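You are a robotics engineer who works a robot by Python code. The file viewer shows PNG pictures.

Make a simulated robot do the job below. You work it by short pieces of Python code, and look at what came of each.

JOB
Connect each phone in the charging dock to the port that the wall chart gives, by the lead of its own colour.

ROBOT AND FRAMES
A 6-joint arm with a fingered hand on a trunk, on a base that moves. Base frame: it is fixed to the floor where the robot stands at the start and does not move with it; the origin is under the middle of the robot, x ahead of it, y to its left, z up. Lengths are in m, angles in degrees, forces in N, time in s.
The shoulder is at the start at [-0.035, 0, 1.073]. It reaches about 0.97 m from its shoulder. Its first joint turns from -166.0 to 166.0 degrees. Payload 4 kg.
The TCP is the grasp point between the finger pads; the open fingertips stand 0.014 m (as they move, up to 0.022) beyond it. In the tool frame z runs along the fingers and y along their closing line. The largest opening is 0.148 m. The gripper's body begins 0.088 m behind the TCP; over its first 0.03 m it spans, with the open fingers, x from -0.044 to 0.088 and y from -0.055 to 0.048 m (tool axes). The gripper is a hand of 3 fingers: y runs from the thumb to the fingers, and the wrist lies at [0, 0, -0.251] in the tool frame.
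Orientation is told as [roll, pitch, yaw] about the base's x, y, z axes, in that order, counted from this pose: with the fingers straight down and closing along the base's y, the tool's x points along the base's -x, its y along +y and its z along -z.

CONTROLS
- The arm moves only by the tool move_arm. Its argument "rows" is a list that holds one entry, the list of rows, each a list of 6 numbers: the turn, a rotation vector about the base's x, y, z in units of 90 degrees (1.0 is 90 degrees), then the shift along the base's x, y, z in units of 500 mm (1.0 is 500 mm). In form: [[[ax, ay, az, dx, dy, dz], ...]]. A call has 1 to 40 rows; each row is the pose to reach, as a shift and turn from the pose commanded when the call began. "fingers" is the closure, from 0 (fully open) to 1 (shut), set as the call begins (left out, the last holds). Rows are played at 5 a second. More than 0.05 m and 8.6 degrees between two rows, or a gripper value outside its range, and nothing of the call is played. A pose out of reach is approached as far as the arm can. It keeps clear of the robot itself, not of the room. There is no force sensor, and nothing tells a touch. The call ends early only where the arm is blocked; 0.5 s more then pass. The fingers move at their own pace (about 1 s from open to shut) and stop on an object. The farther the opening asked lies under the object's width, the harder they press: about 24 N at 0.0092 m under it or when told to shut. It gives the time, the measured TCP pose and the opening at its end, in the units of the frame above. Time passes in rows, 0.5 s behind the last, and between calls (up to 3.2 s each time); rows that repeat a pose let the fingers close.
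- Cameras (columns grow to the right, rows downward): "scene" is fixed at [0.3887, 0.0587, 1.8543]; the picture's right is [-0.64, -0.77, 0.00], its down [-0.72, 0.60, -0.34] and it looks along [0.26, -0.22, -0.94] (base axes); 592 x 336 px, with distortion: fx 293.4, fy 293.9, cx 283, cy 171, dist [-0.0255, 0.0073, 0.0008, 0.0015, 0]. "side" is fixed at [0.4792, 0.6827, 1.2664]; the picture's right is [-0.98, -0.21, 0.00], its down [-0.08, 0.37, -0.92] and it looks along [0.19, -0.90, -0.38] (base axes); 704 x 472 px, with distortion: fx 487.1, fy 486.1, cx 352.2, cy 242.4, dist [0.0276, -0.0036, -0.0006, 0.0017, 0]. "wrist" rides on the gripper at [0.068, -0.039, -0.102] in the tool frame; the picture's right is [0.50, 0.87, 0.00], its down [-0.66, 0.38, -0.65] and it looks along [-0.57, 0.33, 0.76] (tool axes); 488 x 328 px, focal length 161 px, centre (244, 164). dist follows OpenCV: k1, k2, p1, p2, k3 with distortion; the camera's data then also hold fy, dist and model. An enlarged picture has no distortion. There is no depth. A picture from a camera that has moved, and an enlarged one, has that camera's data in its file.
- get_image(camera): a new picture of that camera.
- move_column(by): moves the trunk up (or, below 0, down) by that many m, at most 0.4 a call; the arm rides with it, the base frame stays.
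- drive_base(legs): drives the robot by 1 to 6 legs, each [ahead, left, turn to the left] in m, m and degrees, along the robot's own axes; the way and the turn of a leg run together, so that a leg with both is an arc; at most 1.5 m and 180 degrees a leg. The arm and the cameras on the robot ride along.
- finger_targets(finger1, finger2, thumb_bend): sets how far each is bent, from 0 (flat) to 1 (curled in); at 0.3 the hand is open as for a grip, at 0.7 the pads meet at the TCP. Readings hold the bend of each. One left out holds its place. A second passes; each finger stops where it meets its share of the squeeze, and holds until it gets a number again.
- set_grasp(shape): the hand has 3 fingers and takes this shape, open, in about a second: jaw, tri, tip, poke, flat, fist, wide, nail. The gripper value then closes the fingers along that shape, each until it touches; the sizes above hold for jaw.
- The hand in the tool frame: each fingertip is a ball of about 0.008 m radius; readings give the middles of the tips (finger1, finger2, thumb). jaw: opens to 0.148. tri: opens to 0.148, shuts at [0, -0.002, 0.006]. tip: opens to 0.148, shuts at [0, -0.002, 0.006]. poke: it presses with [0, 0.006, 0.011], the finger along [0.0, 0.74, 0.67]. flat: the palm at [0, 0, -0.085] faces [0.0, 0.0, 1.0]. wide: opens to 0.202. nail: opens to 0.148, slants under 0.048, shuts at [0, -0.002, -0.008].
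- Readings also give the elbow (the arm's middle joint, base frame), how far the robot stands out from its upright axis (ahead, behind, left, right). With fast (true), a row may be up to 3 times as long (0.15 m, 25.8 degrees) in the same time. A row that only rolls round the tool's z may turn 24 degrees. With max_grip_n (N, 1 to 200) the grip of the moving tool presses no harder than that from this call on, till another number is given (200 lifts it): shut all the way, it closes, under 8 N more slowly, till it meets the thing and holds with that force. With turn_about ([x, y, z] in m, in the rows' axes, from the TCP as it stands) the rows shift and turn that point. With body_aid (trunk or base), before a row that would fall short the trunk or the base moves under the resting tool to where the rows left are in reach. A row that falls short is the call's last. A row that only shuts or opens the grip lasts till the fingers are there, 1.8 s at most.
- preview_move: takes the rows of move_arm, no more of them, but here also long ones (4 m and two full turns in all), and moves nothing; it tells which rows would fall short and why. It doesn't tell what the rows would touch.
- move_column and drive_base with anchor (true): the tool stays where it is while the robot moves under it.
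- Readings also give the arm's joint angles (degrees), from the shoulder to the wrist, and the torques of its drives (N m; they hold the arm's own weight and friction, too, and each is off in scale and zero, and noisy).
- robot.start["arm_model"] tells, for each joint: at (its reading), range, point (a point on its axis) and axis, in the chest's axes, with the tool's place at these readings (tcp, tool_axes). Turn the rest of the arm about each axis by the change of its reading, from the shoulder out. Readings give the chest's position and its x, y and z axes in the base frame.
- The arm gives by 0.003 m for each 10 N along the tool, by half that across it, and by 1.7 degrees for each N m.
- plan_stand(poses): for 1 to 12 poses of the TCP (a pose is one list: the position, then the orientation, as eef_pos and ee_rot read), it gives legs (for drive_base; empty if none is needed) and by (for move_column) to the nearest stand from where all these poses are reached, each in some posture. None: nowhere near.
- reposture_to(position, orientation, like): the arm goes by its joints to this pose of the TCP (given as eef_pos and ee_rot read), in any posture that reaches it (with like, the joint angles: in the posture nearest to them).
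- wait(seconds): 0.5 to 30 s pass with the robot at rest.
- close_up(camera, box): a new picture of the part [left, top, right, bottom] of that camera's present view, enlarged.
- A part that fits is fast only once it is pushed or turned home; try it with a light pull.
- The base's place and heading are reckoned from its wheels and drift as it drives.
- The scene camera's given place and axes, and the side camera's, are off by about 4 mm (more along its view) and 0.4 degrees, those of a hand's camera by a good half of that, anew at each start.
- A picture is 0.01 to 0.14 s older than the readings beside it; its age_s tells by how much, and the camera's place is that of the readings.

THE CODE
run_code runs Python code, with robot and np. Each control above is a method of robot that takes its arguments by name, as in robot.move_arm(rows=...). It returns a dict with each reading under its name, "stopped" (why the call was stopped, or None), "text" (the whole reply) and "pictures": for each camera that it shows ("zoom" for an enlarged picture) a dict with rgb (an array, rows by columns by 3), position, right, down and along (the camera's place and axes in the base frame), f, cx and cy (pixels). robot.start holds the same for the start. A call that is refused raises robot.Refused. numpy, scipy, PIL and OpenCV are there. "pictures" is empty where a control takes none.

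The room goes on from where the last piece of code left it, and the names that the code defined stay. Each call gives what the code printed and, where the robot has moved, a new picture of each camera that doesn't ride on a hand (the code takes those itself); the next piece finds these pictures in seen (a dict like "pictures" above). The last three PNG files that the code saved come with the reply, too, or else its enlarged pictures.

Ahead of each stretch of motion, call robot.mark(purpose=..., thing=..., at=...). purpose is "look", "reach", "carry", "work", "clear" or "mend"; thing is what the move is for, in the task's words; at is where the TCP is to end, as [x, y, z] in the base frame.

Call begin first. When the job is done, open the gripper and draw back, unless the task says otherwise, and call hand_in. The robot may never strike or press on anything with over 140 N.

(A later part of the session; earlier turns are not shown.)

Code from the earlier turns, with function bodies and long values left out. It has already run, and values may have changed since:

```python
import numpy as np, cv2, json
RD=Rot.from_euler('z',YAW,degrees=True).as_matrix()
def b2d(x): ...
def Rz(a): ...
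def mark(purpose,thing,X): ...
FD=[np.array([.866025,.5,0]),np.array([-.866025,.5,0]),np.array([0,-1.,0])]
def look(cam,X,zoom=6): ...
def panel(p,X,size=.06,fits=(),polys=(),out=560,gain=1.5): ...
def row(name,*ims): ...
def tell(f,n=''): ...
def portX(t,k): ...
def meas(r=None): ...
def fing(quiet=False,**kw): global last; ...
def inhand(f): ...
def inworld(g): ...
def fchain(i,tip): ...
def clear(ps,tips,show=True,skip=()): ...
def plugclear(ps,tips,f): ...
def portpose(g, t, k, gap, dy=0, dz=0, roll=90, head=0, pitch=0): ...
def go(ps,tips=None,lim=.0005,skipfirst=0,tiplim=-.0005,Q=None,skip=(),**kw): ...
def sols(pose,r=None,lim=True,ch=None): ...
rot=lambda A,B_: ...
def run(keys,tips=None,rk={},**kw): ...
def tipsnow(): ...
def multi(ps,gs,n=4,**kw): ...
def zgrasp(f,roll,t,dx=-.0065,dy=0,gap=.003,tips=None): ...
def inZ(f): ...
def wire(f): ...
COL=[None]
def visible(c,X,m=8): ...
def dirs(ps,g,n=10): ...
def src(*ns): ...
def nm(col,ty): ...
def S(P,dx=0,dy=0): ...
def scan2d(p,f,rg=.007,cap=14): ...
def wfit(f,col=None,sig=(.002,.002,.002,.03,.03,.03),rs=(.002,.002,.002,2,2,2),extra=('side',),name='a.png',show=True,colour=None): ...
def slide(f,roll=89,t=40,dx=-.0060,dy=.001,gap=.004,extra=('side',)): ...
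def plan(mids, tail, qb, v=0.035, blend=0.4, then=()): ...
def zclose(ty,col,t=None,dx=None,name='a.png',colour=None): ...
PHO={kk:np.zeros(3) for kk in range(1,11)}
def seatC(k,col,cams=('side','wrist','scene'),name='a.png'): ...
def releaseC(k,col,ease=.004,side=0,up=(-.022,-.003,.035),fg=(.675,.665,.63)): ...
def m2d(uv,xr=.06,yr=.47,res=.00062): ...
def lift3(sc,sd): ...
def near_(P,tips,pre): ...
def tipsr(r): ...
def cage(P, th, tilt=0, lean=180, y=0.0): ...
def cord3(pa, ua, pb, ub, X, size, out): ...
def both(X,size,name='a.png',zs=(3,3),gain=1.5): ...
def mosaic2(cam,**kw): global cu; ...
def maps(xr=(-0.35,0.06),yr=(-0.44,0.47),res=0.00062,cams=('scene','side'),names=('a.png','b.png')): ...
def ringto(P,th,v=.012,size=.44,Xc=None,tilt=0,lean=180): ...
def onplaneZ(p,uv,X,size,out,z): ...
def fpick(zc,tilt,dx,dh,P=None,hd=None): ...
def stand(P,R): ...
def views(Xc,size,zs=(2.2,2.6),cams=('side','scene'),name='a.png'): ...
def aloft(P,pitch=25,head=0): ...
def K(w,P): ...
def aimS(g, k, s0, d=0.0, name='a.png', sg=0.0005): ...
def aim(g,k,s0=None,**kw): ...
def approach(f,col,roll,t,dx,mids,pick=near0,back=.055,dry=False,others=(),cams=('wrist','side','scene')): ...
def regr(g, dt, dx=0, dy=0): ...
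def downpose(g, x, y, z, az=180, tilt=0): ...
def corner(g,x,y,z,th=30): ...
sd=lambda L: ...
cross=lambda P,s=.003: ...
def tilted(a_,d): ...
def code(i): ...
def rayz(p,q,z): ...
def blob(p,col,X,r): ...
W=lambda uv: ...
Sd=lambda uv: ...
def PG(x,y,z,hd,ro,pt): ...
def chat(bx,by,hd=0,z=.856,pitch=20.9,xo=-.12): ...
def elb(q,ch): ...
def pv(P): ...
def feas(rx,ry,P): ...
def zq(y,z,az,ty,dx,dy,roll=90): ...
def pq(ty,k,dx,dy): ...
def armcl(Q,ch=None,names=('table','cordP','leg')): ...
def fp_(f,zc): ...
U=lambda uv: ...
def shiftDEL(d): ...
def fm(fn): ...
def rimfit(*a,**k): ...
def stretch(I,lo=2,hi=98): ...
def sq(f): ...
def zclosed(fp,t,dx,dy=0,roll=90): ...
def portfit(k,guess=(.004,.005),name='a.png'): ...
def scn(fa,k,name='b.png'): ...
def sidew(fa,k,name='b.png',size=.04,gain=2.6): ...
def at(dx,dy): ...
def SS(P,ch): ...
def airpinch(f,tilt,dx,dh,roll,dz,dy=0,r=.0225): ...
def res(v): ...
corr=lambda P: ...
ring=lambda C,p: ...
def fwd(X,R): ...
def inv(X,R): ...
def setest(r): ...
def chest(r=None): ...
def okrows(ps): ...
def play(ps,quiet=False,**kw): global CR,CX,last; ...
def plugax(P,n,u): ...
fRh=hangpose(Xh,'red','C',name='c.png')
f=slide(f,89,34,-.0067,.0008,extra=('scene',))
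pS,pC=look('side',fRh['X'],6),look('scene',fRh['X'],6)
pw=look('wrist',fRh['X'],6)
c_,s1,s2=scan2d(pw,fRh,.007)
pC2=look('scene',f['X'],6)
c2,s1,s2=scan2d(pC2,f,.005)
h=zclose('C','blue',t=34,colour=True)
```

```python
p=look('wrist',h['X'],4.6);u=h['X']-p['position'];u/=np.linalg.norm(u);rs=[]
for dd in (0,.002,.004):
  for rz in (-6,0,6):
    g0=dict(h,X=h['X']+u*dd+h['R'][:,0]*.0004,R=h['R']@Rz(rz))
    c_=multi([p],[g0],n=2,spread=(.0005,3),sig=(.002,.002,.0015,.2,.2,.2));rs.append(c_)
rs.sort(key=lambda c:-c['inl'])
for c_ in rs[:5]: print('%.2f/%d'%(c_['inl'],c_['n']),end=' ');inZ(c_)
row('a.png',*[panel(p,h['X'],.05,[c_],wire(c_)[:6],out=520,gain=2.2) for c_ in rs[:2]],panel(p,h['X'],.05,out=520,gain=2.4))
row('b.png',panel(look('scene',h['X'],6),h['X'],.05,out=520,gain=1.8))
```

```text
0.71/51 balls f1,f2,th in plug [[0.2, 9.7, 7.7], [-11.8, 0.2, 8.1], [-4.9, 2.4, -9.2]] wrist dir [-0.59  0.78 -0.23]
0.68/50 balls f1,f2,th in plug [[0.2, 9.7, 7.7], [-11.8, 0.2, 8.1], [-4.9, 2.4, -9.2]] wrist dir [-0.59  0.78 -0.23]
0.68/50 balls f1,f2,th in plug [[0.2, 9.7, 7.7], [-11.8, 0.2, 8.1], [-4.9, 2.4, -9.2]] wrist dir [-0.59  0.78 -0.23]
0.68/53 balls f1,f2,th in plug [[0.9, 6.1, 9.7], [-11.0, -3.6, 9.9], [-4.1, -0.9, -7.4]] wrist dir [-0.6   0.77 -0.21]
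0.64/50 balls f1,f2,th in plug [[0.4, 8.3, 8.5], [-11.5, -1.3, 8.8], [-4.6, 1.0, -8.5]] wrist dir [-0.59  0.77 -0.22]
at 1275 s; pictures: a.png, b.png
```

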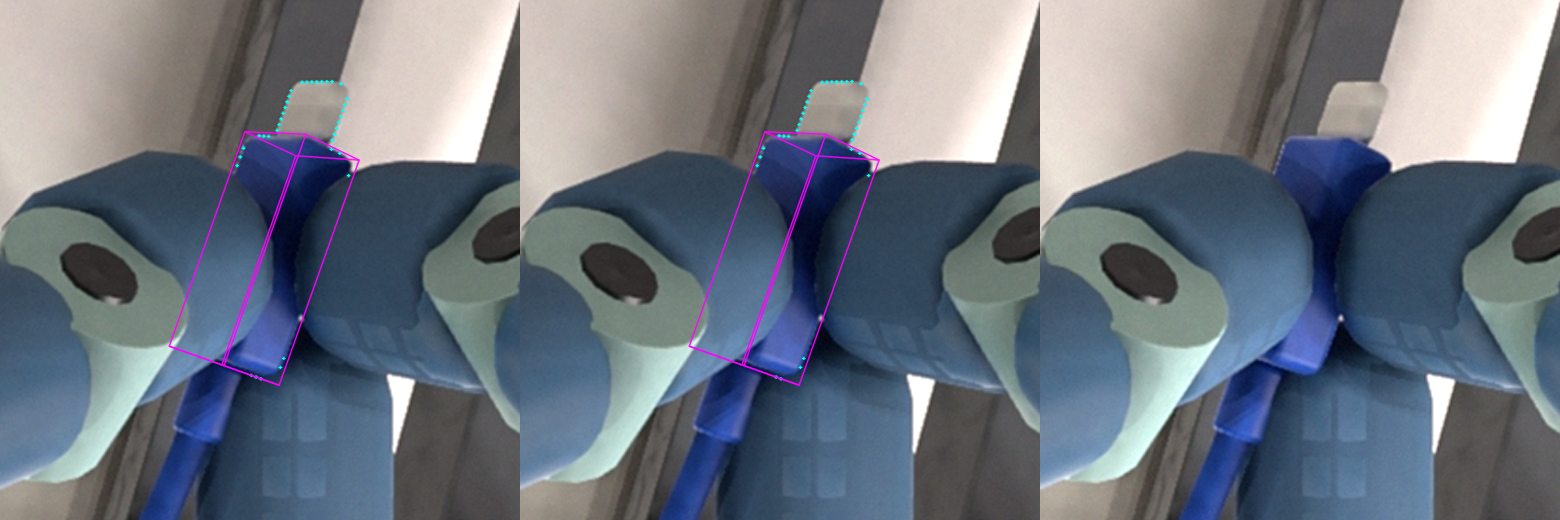

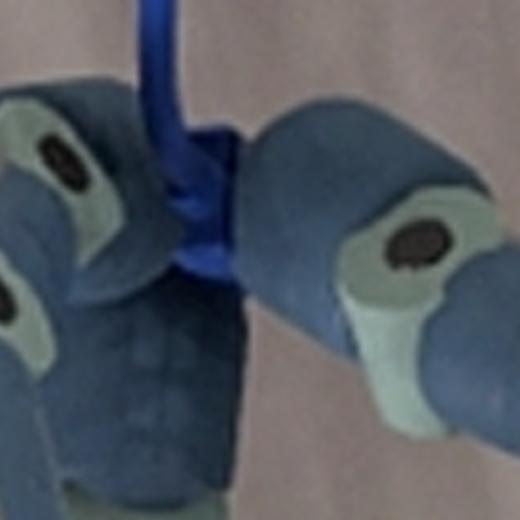

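```python
mark('mend',nm('blue','C'),meas()[0]);fing(thumb_bend=.59);f1_=wfit(f,'blue',extra=('scene',),name='b.png');print(sq(f1_)*1e3)
X0,R0c=meas();play([(X0+f['R']@np.array([-.0010,-.0024,.0005]),R0c@np.eye(3))]);f2_=wfit(f1_,'blue',extra=('scene',));print(sq(f2_)*1e3,sq(f1_)*1e3)
```

```text
t 1276.3  D [-351.3  266.3  -71.5] read-cmd [ 0.6  0.1 -0.6] bend [0.7, 0.7, 0.59] tips [[7.5, 5.0, 6.1], [-7.0, 4.4, 6.4], [-0.9, -28.5, 6.4]] F [ 3.3  1.4 -4.1]
 pos mm [-350.6  257.7  -81. ] head,pitch,roll [164.5 -74.3  77.1] sd [0.19 1.11 0.34 0.67 0.38 1.17] inl 0.76/87
  moved [-1.   3.1  2.1]
balls f1,f2,th in plug [[1.3, 2.4, 14.2], [-11.0, -5.3, 14.1], [-5.8, -4.4, -19.0]] wrist dir [-0.51  0.86 -0.06]
[-5.3442 -2.9153 -2.421 ]
t 1276.8  D [-348.8  267.   -71.1] read-cmd [1.2 0.7 0.2] bend [0.7, 0.7, 0.59] tips [[7.5, 5.0, 6.1], [-7.0, 4.4, 6.4], [-0.9, -28.5, 6.4]] F [ 2.8  1.2 -3.4]
 pos mm [-351.2  258.2  -80.4] head,pitch,roll [163.7 -74.   76.9] sd [0.16 0.92 0.3  0.61 0.37 1.1 ] inl 0.80/88
  moved [-0.3  0.7  0.4]
balls f1,f2,th in plug [[0.7, -0.5, 14.5], [-11.7, -8.1, 14.6], [-6.6, -7.6, -18.5]] wrist dir [-0.51  0.86 -0.06]
[-6.0684 -5.9373 -1.9488] [-6.3805 -5.2133 -1.6114]
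at 1277 s; pictures: scene, side, b.png, a.png
```

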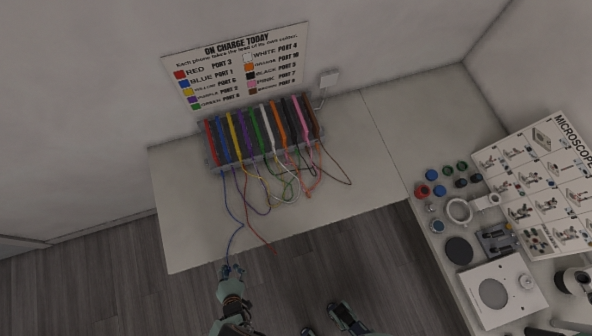

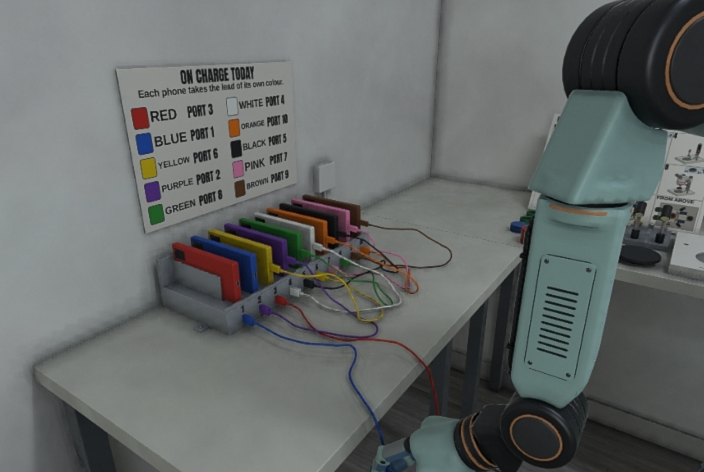

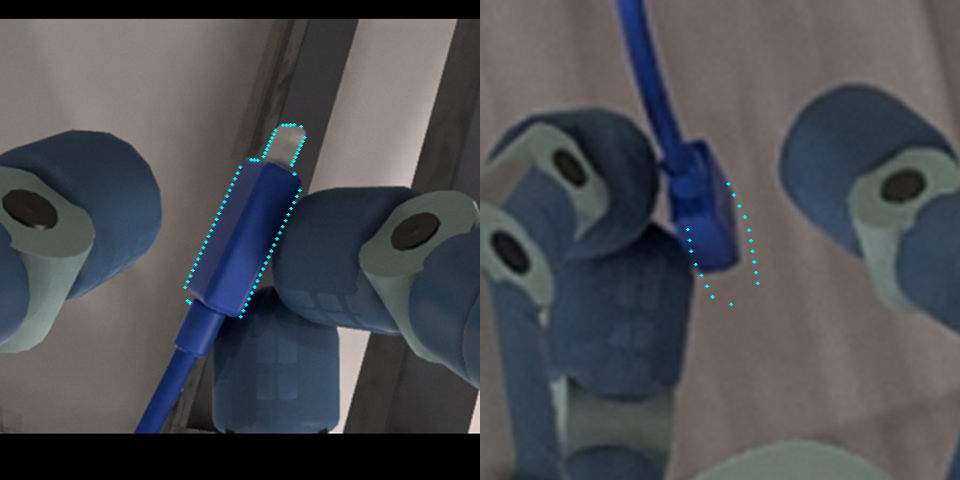

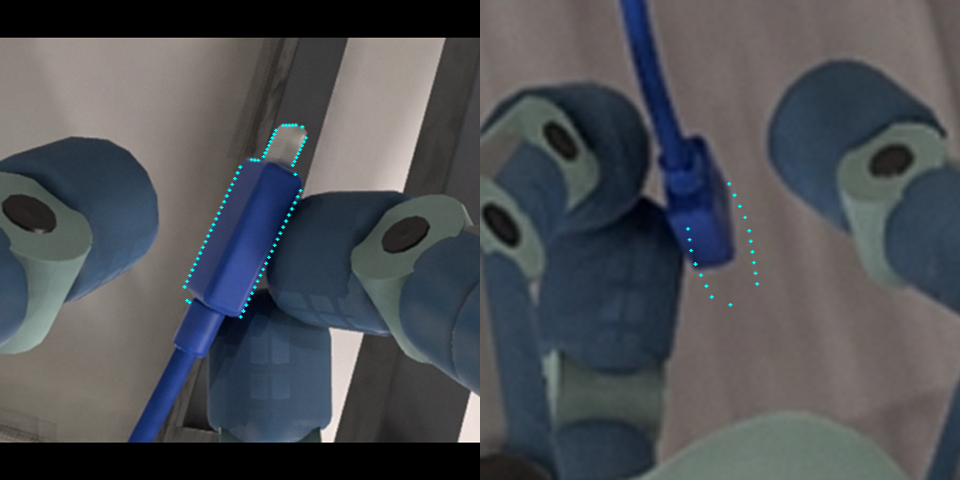

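```python
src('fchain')
def discs(w=.0095,j=2):
    X0,R0c=meas();out=[]
    for i,t_ in enumerate(tipsnow()):
        J=fchain(i,t_);n=np.cross(FD[i],[0,0,1]);out.append([X0+R0c@(J[j]+n*w*s_) for s_ in (-1,1)])
    return out
cross=lambda P,p,r=.0012:[np.array([P-p['right']*r,P+p['right']*r]),np.array([P-p['down']*r,P+p['down']*r])]
X0=f2_['X'];pw=look('wrist',X0,2.6);pC=look('scene',X0,6)
row('a.png',*[panel(p,X0,.09,[],[l for d_ in discs() for P in d_ for l in cross(P,p)],out=760,gain=1.7) for p in (pw,pC)])
```

```text
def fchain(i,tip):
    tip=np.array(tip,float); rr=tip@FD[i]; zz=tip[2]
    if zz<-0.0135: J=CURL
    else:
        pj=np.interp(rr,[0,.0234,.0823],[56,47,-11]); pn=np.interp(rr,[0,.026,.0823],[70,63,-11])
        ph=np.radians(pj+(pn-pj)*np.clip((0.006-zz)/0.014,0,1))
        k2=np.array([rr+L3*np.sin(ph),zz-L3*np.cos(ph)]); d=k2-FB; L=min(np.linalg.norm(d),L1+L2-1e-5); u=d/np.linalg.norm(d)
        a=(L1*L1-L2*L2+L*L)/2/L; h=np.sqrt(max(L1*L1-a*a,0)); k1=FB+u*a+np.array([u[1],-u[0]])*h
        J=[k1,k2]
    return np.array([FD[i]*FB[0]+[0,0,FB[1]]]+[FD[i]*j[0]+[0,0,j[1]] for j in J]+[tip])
at 1277 s; pictures: a.png
```

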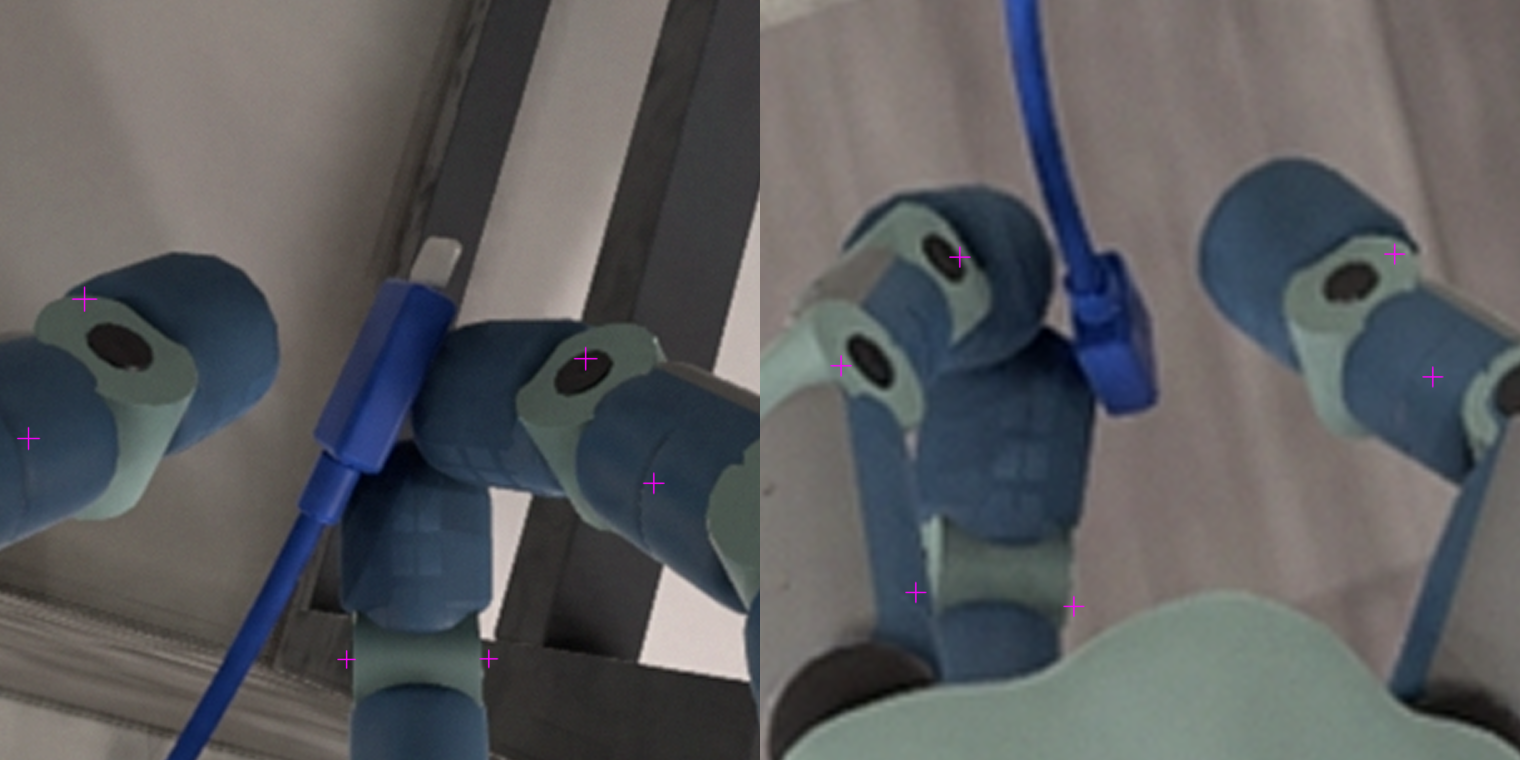

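```python
OFF=RD@np.array([.002,.001,0]);COL[0]='blue'
def joint(f,name='a.png'):
    pw=look('wrist',f['X'],4.3);pC=look('scene',f['X'],6);pC=dict(pC,position=pC['position']-OFF);u=f['X']-pw['position'];u/=np.linalg.norm(u)
    h=multi([pw,pC],[dict(f,X=f['X']+u*d_) for d_ in (0,.002,.004,.006)],n=2,spread=(.0004,2),off=.0003,sig=(.004,.004,.004,.05,.05,.05));tell(h);print((h['O']@RD*1e3).round(1));inZ(h);print('sq',sq(h)*1e3)
    row(name,*[panel(p,h['X'],.05,[dict(h,X=h['X']+o_)],wire(dict(h,X=h['X']+o_))[:6] if p['cam']=='scene' else [],out=560,gain=2) for p,o_ in zip((pw,pC),h['O'])]);return h
f3_=joint(f2_)
```

```text
pos mm [-347.8  259.2  -81.9] head,pitch,roll [163.4 -74.1  78.4] sd [0.16 0.81 0.3  0.62 0.55 1.5 ] inl 0.74/105
[[0.  0.  0. ]
 [0.  0.1 0. ]]
balls f1,f2,th in plug [[0.0, 3.6, 13.2], [-12.3, -4.1, 13.6], [-7.3, -4.5, -19.5]] wrist dir [-0.51  0.85 -0.09]
sq [-6.7134 -2.3837 -3.0563]
at 1277 s; pictures: a.png
```

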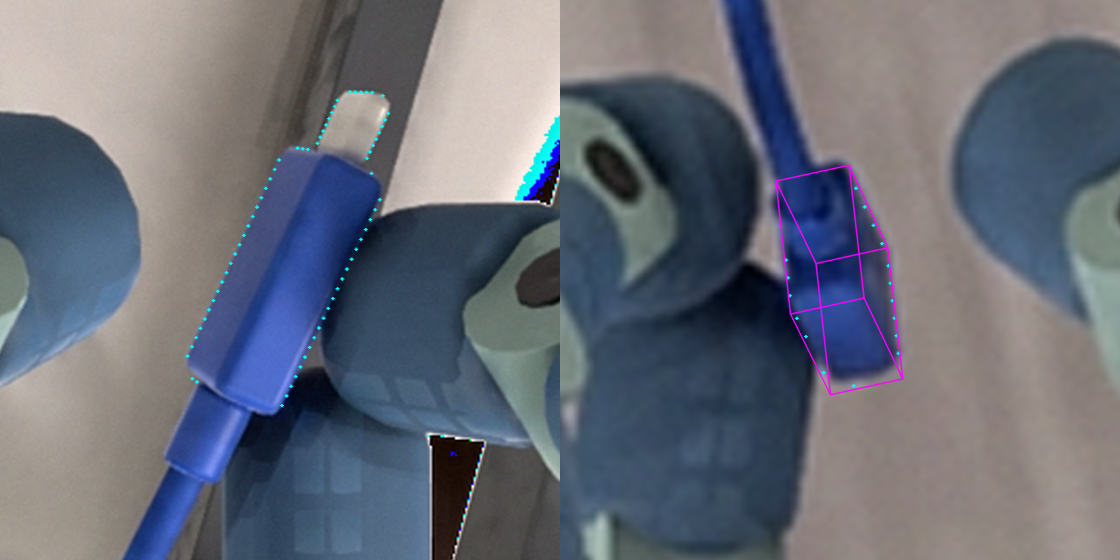

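```python
X0,R0c=meas();play([(X0+f3_['R']@np.array([-.0009,.0004,0]),R0c)],quiet=True);h=zclose('C','blue',t=34,colour=True,name='b.png')
def gripfit(h,name='a.png'):
    p=look('wrist',h['X'],4.6);u=h['X']-p['position'];u/=np.linalg.norm(u);rs=[]
    for dd in (-.002,0,.002):
        for rz in (-5,0,5): rs.append(multi([p],[dict(h,X=h['X']+u*dd,R=h['R']@Rz(rz))],n=2,spread=(.0005,3),sig=(.002,.002,.0015,.2,.2,.2)))
    rs.sort(key=lambda c:-c['inl'])
    for c_ in rs[:4]: print('%.2f/%d'%(c_['inl'],c_['n']),end=' ');inZ(c_)
    row(name,panel(p,h['X'],.05,[rs[0]],wire(rs[0])[:6],out=520,gain=1.9),panel(p,h['X'],.05,out=520,gain=1.9));return rs[0]
h=gripfit(h)
```

```text
t 1278.5  D [-348.9  266.9  -70.1] read-cmd [2.  0.3 0.6] bend [0.68, 0.68, 0.7] tips [[8.8, 8.1, 6.9], [-8.9, 7.0, 7.1], [0.0, -9.2, 6.7]] F [ 3.   1.3 -4. ]
inl 0.82/49
balls f1,f2,th in plug [[-0.5, 2.4, 8.7], [-15.5, -6.9, 6.4], [-6.3, -2.6, -9.1]] wrist dir [-0.5   0.86 -0.09]
0.76/49 balls f1,f2,th in plug [[-0.5, 2.2, 8.8], [-15.5, -7.0, 6.4], [-6.3, -2.7, -9.1]] wrist dir [-0.5   0.86 -0.09]
0.69/49 balls f1,f2,th in plug [[-0.6, 3.2, 8.5], [-15.5, -6.1, 6.2], [-6.4, -2.0, -9.3]] wrist dir [-0.5   0.86 -0.1 ]
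0.69/51 balls f1,f2,th in plug [[-0.4, 1.5, 9.0], [-15.4, -7.7, 6.6], [-6.2, -3.4, -8.9]] wrist dir [-0.5   0.86 -0.08]
0.67/49 balls f1,f2,th in plug [[-0.5, 1.8, 8.9], [-15.5, -7.4, 6.5], [-6.2, -3.1, -9.0]] wrist dir [-0.5   0.86 -0.09]
at 1278 s; pictures: scene, side, b.png, a.png
```

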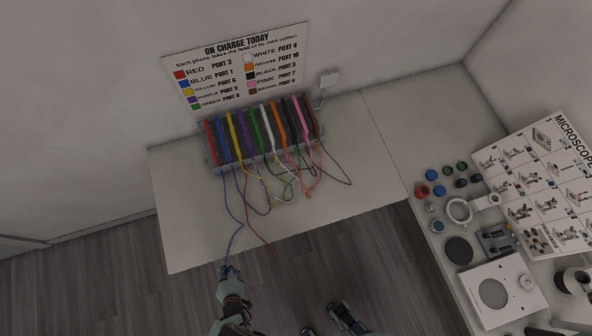

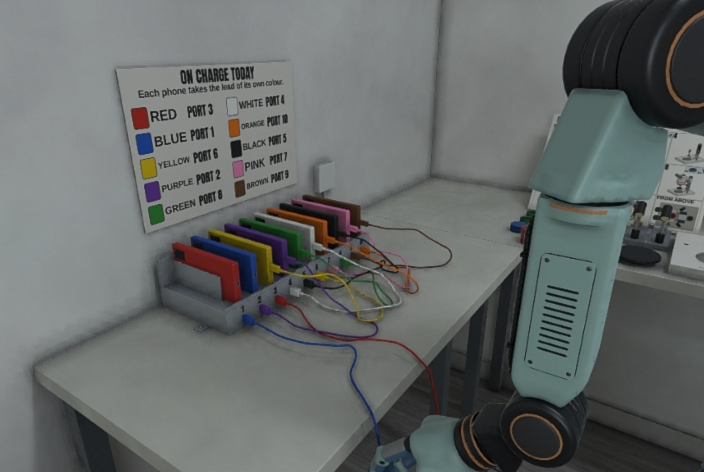

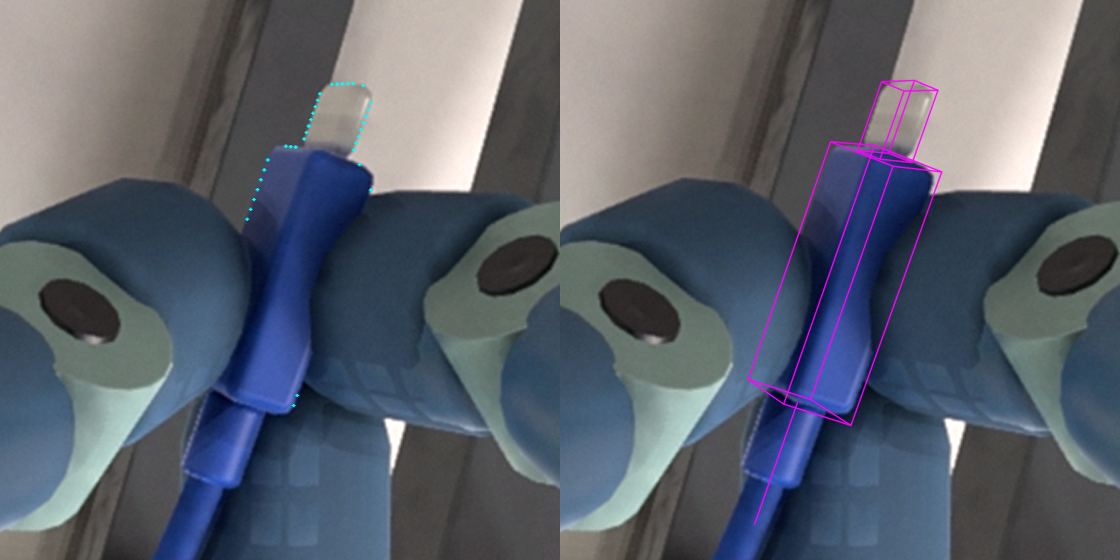

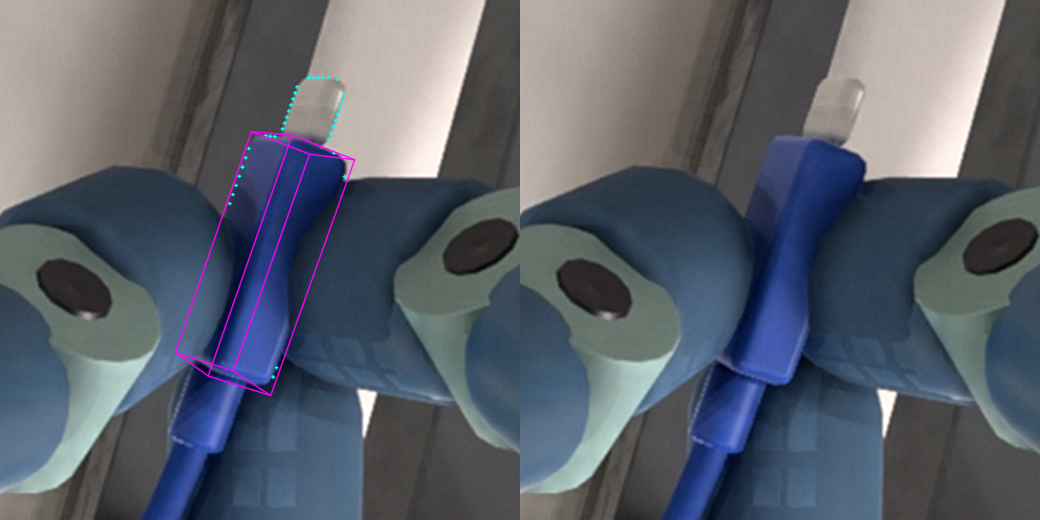

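```python
fing(thumb_bend=.59,quiet=True);f4=joint(f3_,'b.png')
G=zgrasp(f4,86,35,dx=-.0068,dy=.0010,gap=.003,tips=tipsnow());X0,R0c=meas();print('move',((G[0]-X0)@f4['R']*1e3).round(1),rot(G[1],R0c));assert plugclear([G],tipsnow(),f4)[0]>.001
run([G],rk=dict(v=.004,w=4,show=False),quiet=True);f5=joint(f4)
```

```text
pos mm [-347.6  259.6  -81.4] head,pitch,roll [166.  -73.5  81.4] sd [0.12 0.55 0.2  0.56 0.61 1.63] inl 0.73/103
[[ 0.   0.   0. ]
 [-0.   0.2  0. ]]
balls f1,f2,th in plug [[0.2, 3.7, 12.6], [-12.3, -4.1, 13.0], [-7.2, -3.2, -20.9]] wrist dir [-0.5   0.86 -0.1 ]
sq [-6.6126 -1.6876 -4.0374]
move [-1.1  0.6  2.2] 8.184506753082298
table:27.0 f2L1@3 | table:27.5 f2L2@3
 pos mm [-346.8  261.   -81. ] head,pitch,roll [164.2 -73.   79.7] sd [0.13 0.57 0.13 0.49 0.36 1.49] inl 0.73/102
[[ 0.  0.  0.]
 [-0.  0.  0.]]
balls f1,f2,th in plug [[-0.1, 4.7, 12.9], [-12.3, -3.6, 12.5], [-7.8, 1.1, -19.4]] wrist dir [-0.54  0.84  0.02]
sq [-7.0003  0.8314 -3.3628]
at 1281 s; pictures: scene, side, b.png, a.png
```

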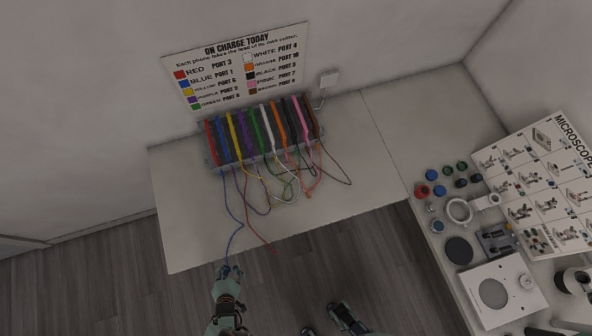

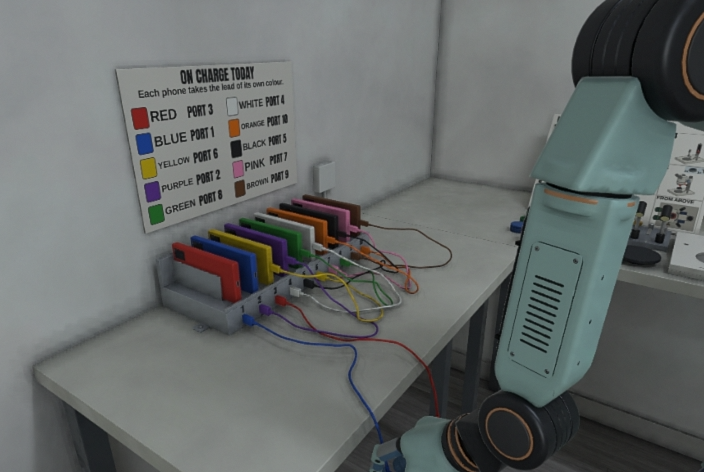

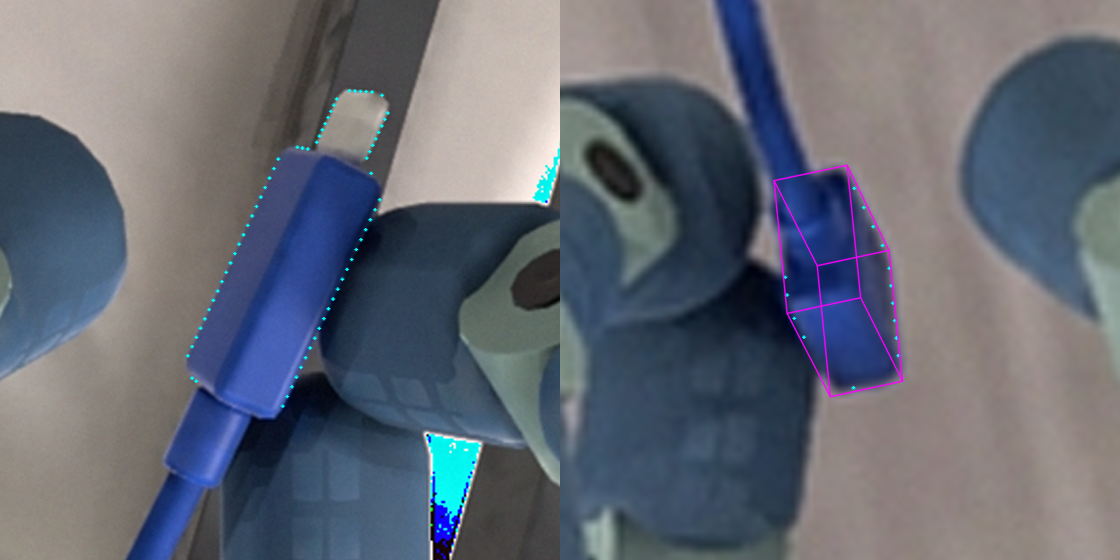

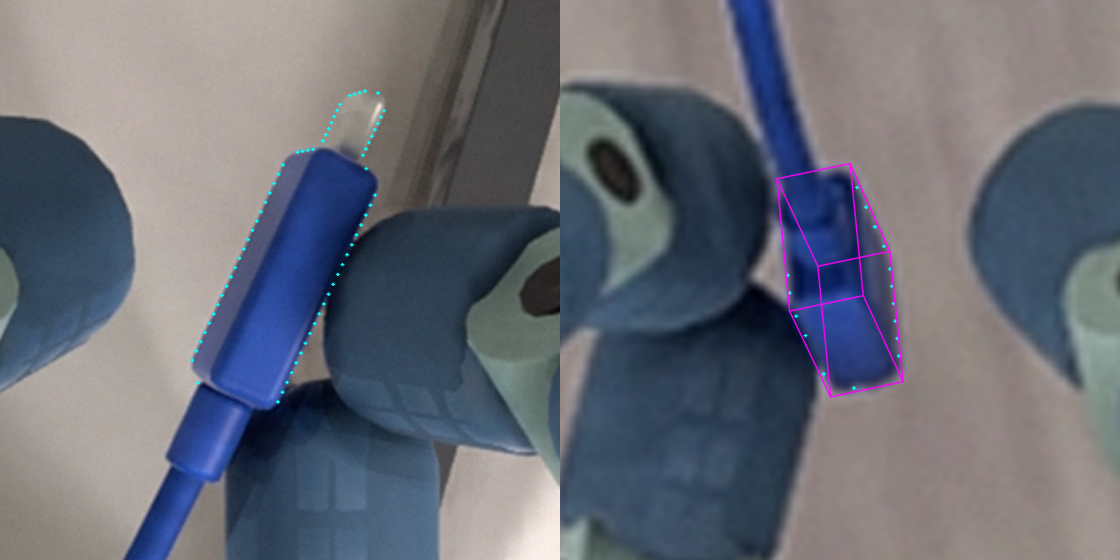

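```python
h=zclose('C','blue',t=34,colour=True,name='b.png');h=gripfit(h)
```

```text
t 1282.3  D [-349.   269.1  -68.8] read-cmd [-0.1  0.8 -1. ] bend [0.68, 0.68, 0.7] tips [[8.2, 9.1, 6.3], [-7.5, 7.7, 7.1], [-0.5, -7.7, 7.5]] F [ 1.9  0.8 -2.9]
inl 0.74/46
balls f1,f2,th in plug [[-0.6, 5.2, 9.6], [-13.9, -3.1, 7.8], [-6.7, -0.7, -7.3]] wrist dir [-0.48  0.87 -0.06]
0.80/44 balls f1,f2,th in plug [[-0.7, 5.6, 9.4], [-14.0, -2.6, 7.4], [-6.6, -0.3, -7.6]] wrist dir [-0.47  0.88 -0.07]
0.79/48 balls f1,f2,th in plug [[-0.5, 3.4, 10.1], [-13.9, -4.6, 7.9], [-6.4, -2.2, -7.0]] wrist dir [-0.46  0.89 -0.06]
0.79/48 balls f1,f2,th in plug [[-0.5, 3.5, 10.1], [-13.9, -4.4, 7.9], [-6.4, -2.1, -7.1]] wrist dir [-0.46  0.89 -0.06]
0.79/48 balls f1,f2,th in plug [[-0.5, 3.4, 10.1], [-13.9, -4.5, 7.9], [-6.4, -2.2, -7.0]] wrist dir [-0.45  0.89 -0.06]
at 1282 s; pictures: scene, side, b.png, a.png
```

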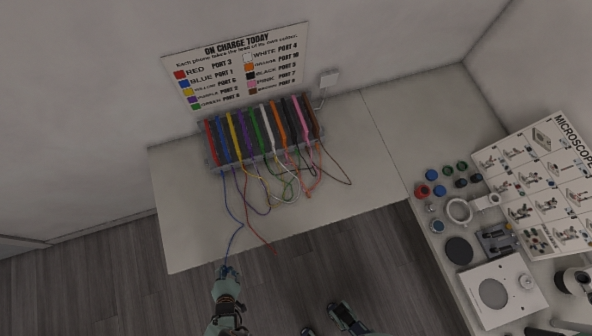

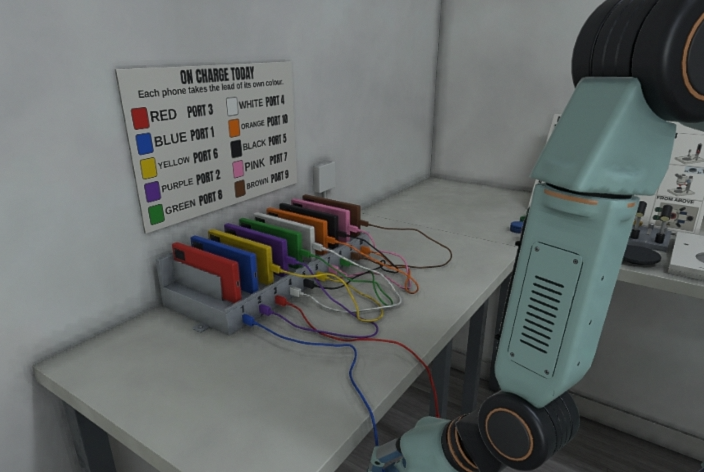

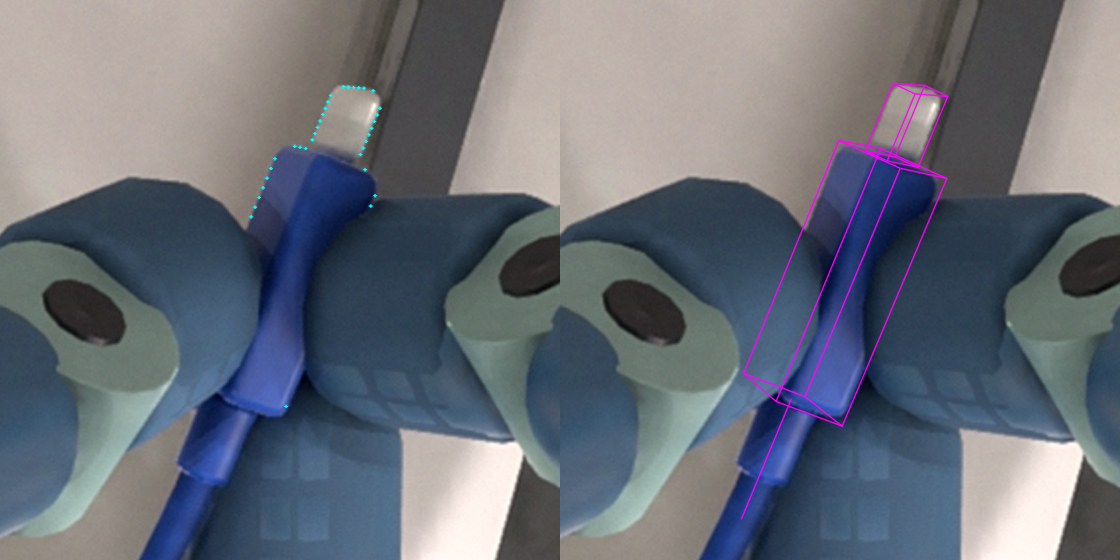

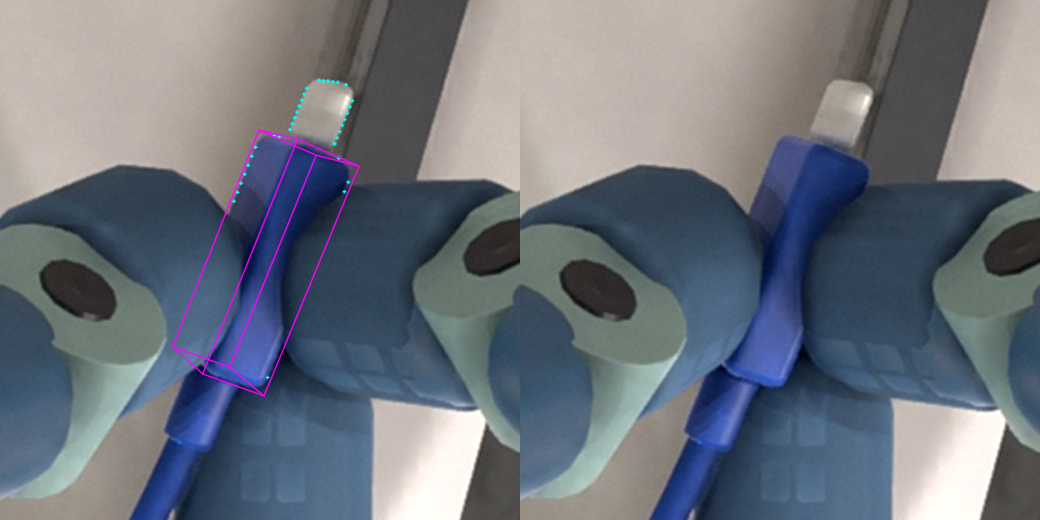

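```python
g=inhand(h);k=2;tn=tipsnow()
for pt in (0,3):
  for gap in (.007,-.0064,-.009): P=portpose(g,'C',k,gap,pitch=pt);print(pt,gap,S(P),end=' ');clear([P],tn)
Pin=portpose(g,'C',k,.008,dz=.001,pitch=1);qb=[q for q in sols(Pin) if q[4]<0][0]
mids=[(.03,(-.378,.26,-.02)),(.3,(-.345,.24,.08)),(.7,(-.22,.19,.15)),(.93,(-.12,.152,.135))]
ps,Q=plan(mids,[(Pin[0]+RD@[-.025,0,.008],Pin[1]),Pin],qb);clear(ps,tn);print(Q.min(0).round(),Q.max(0).round(),armcl(Q,names=('table','cordR')),max(np.linalg.norm(b2d(p_[0])-[-.0115,.189,.018]) for p_ in ps));dirs(ps,g,8);print(PHO[2]@RD,PHO[1]@RD)
```

```text
0 0.007 [[2, 61, 54, -23, 36, 130], [2, 61, 54, 157, -36, -50]] dock:29.6 nail3@0 | ph2:9.5 f1L1@0 | ph2:10.0 f1L2@0 | plC3:21.2 f1L1@0 | plC3:19.9 f1L2@0 | coC3:17.4 f2L1@0 | coC3:17.9 f2L2@0
0 -0.0064 [[2, 63, 49, -21, 39, 128], [2, 63, 49, 159, -39, -52]] dock:23.2 nail3@0 | ph2:-0.9 f1L1@0 | ph2:-0.4 f1L2@0 | plC3:21.2 f1L1@0 | plC3:19.9 f1L2@0 | coC3:17.4 f2L1@0 | coC3:17.9 f2L2@0
0 -0.009 [[3, 64, 47, -21, 39, 127], [3, 64, 47, 159, -39, -53]] dock:22.0 nail3@0 | ph2:-1.8 f1L1@0 | ph2:-1.4 f1L2@0 | plC3:21.2 f1L1@0 | plC3:19.9 f1L2@0 | coC3:17.4 f2L1@0 | coC3:17.9 f2L2@0
3 0.007 [[2, 59, 59, -29, 31, 136], [2, 59, 59, 151, -31, -44]] dock:28.7 nail3@0 | ph2:10.7 f1L1@0 | ph2:11.2 f1L2@0 | plC3:20.9 f1L1@0 | plC3:19.6 f1L2@0 | coC3:17.4 f2L1@0 | coC3:17.9 f2L2@0
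3 -0.0064 [[2, 62, 54, -27, 33, 133], [2, 62, 54, 153, -33, -47]] dock:21.8 nail3@0 | ph2:-0.2 f1L1@0 | ph2:0.3 f1L2@0 | plC3:20.9 f1L1@0 | plC3:19.6 f1L2@0 | coC3:17.4 f2L1@0 | coC3:17.9 f2L2@0
3 -0.009 [[2, 62, 52, -26, 34, 133], [2, 62, 52, 154, -34, -47]] dock:20.6 nail3@0 | ph2:-1.5 f1L1@0 | ph2:-1.0 f1L2@0 | plC3:20.9 f1L1@0 | plC3:19.6 f1L2@0 | coC3:17.4 f2L1@0 | coC3:17.9 f2L2@0
rows 28 variant 0 7.8 from [ 65. -39. -99.] to [155. -34. -48.] twist (175, 176) q3 115.0
table:25.3 f2L1@0 | table:25.8 f2L2@0 | ph2:10.8 f1L1@27 | ph2:11.3 f1L2@27 | plC3:21.7 f1L1@27 | plC3:20.1 f1L2@27 | coC3:17.5 f2L1@27 | coC3:18.0 f2L2@27
[-31.  37.  56.  66. -39. -99.] [  2.  60. 115. 155. -32. -46.] {'table': (np.float64(0.182), 0), 'cordR': (np.float64(0.186), 0)} 0.36763213563955865
[[[-4, 0, -9], [-9, 1, 4]], [[-4, 2, -9], [-9, 3, 4]], [[-2, 4, -9], [-8, 5, 4]], [[0, 6, -8], [-6, 6, 5]], [[2, 7, -6], [-4, 7, 6]], [[5, 7, -4], [-2, 6, 8]], [[7, 6, -3], [-1, 5, 9]], [[9, 4, -1], [0, 3, 10]], [[10, 1, 0], [0, 1, 10]], [[10, 0, 0], [0, 0, 10]]]
[0. 0. 0.] [0. 0. 0.]
at 1282 s; pictures: scene, side
```

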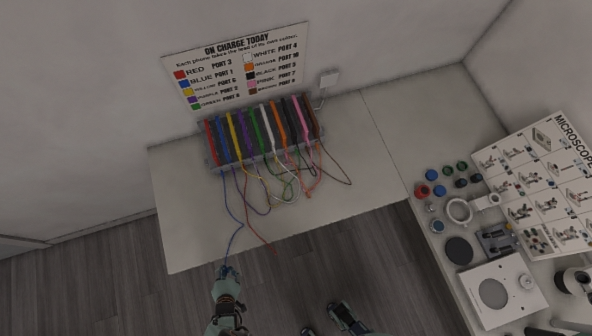

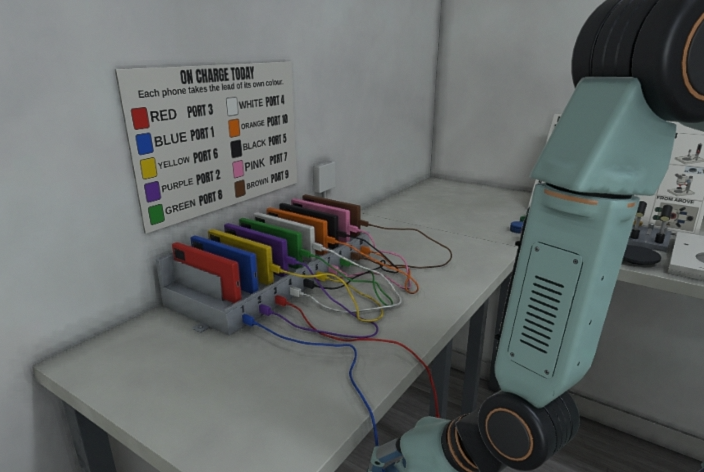

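```python
mark('carry',nm('blue','C'),Pin[0]);go(ps,Q=Q,lim=-.001,tiplim=-.001);COL[0]='blue';h2=gripfit(inworld(g),'c.png');g=inhand(h2)
p=look('wrist',portX('C',k),4.6);s,a1,n1=rimfit(p,'C',k,inworld(g),np.zeros(3),.008);print(s@RD*1e3,a1,n1)
fa=aimS(inworld(g),k,s);scn(fa,k,'b.png')
```

```text
table:25.3 f2L1@0 | table:25.8 f2L2@0 | ph2:10.8 f1L1@27 | ph2:11.3 f1L2@27 | plC3:21.7 f1L1@27 | plC3:20.1 f1L2@27 | coC3:17.5 f2L1@27 | coC3:18.0 f2L2@27
t 1288.3  D [-30.2 147.6  92. ] read-cmd [ 0.6 -0.1  1. ] bend [0.69, 0.69, 0.69] tips [[7.4, 6.6, 6.4], [-7.5, 5.7, 6.9], [-0.1, -10.6, 5.6]] F [-1.4 -0.9 -6. ]
0.45/42 balls f1,f2,th in plug [[-2.4, 4.5, 8.8], [-14.6, -3.0, 4.6], [-7.5, 6.1, -9.1]] wrist dir [-0.53  0.83  0.18]
0.40/45 balls f1,f2,th in plug [[-1.5, 2.6, 8.4], [-15.5, -2.5, 7.6], [-9.1, 1.6, -8.7]] wrist dir [-0.31  0.95  0.04]
0.36/36 balls f1,f2,th in plug [[-2.4, 6.6, 6.1], [-15.3, -0.3, 2.9], [-6.6, 4.5, -12.1]] wrist dir [-0.43  0.9  -0.05]
0.35/49 balls f1,f2,th in plug [[-2.0, 4.1, 7.4], [-14.5, -4.0, 7.0], [-8.0, -1.3, -9.5]] wrist dir [-0.5   0.85 -0.14]
[ 1.312  -0.9116  0.5379] 0.21797681 72
  rim [ 1.3 -0.8  0.5] 0.23 72 hole [ 1.1 -2.9  1.1] 0.24 inl 0.40
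 pos mm [-18.5 146.5  83.7] head,pitch,roll [ 1.  -3.1 71.6] sd [0.21 0.5  0.14 1.13 0.49 2.69] inl 0.40/43
tip-port [-6.7  -0.27 -1.87]
balls f1,f2,th in plug [[-1.8, 4.5, 8.9], [-14.0, -3.0, 4.7], [-7.0, 6.2, -9.0]] wrist dir [-0.53  0.83  0.19]
[-0.4343 -0.0663  0.9741]
at 1288 s; pictures: scene, side, c.png, a.png, b.png
```

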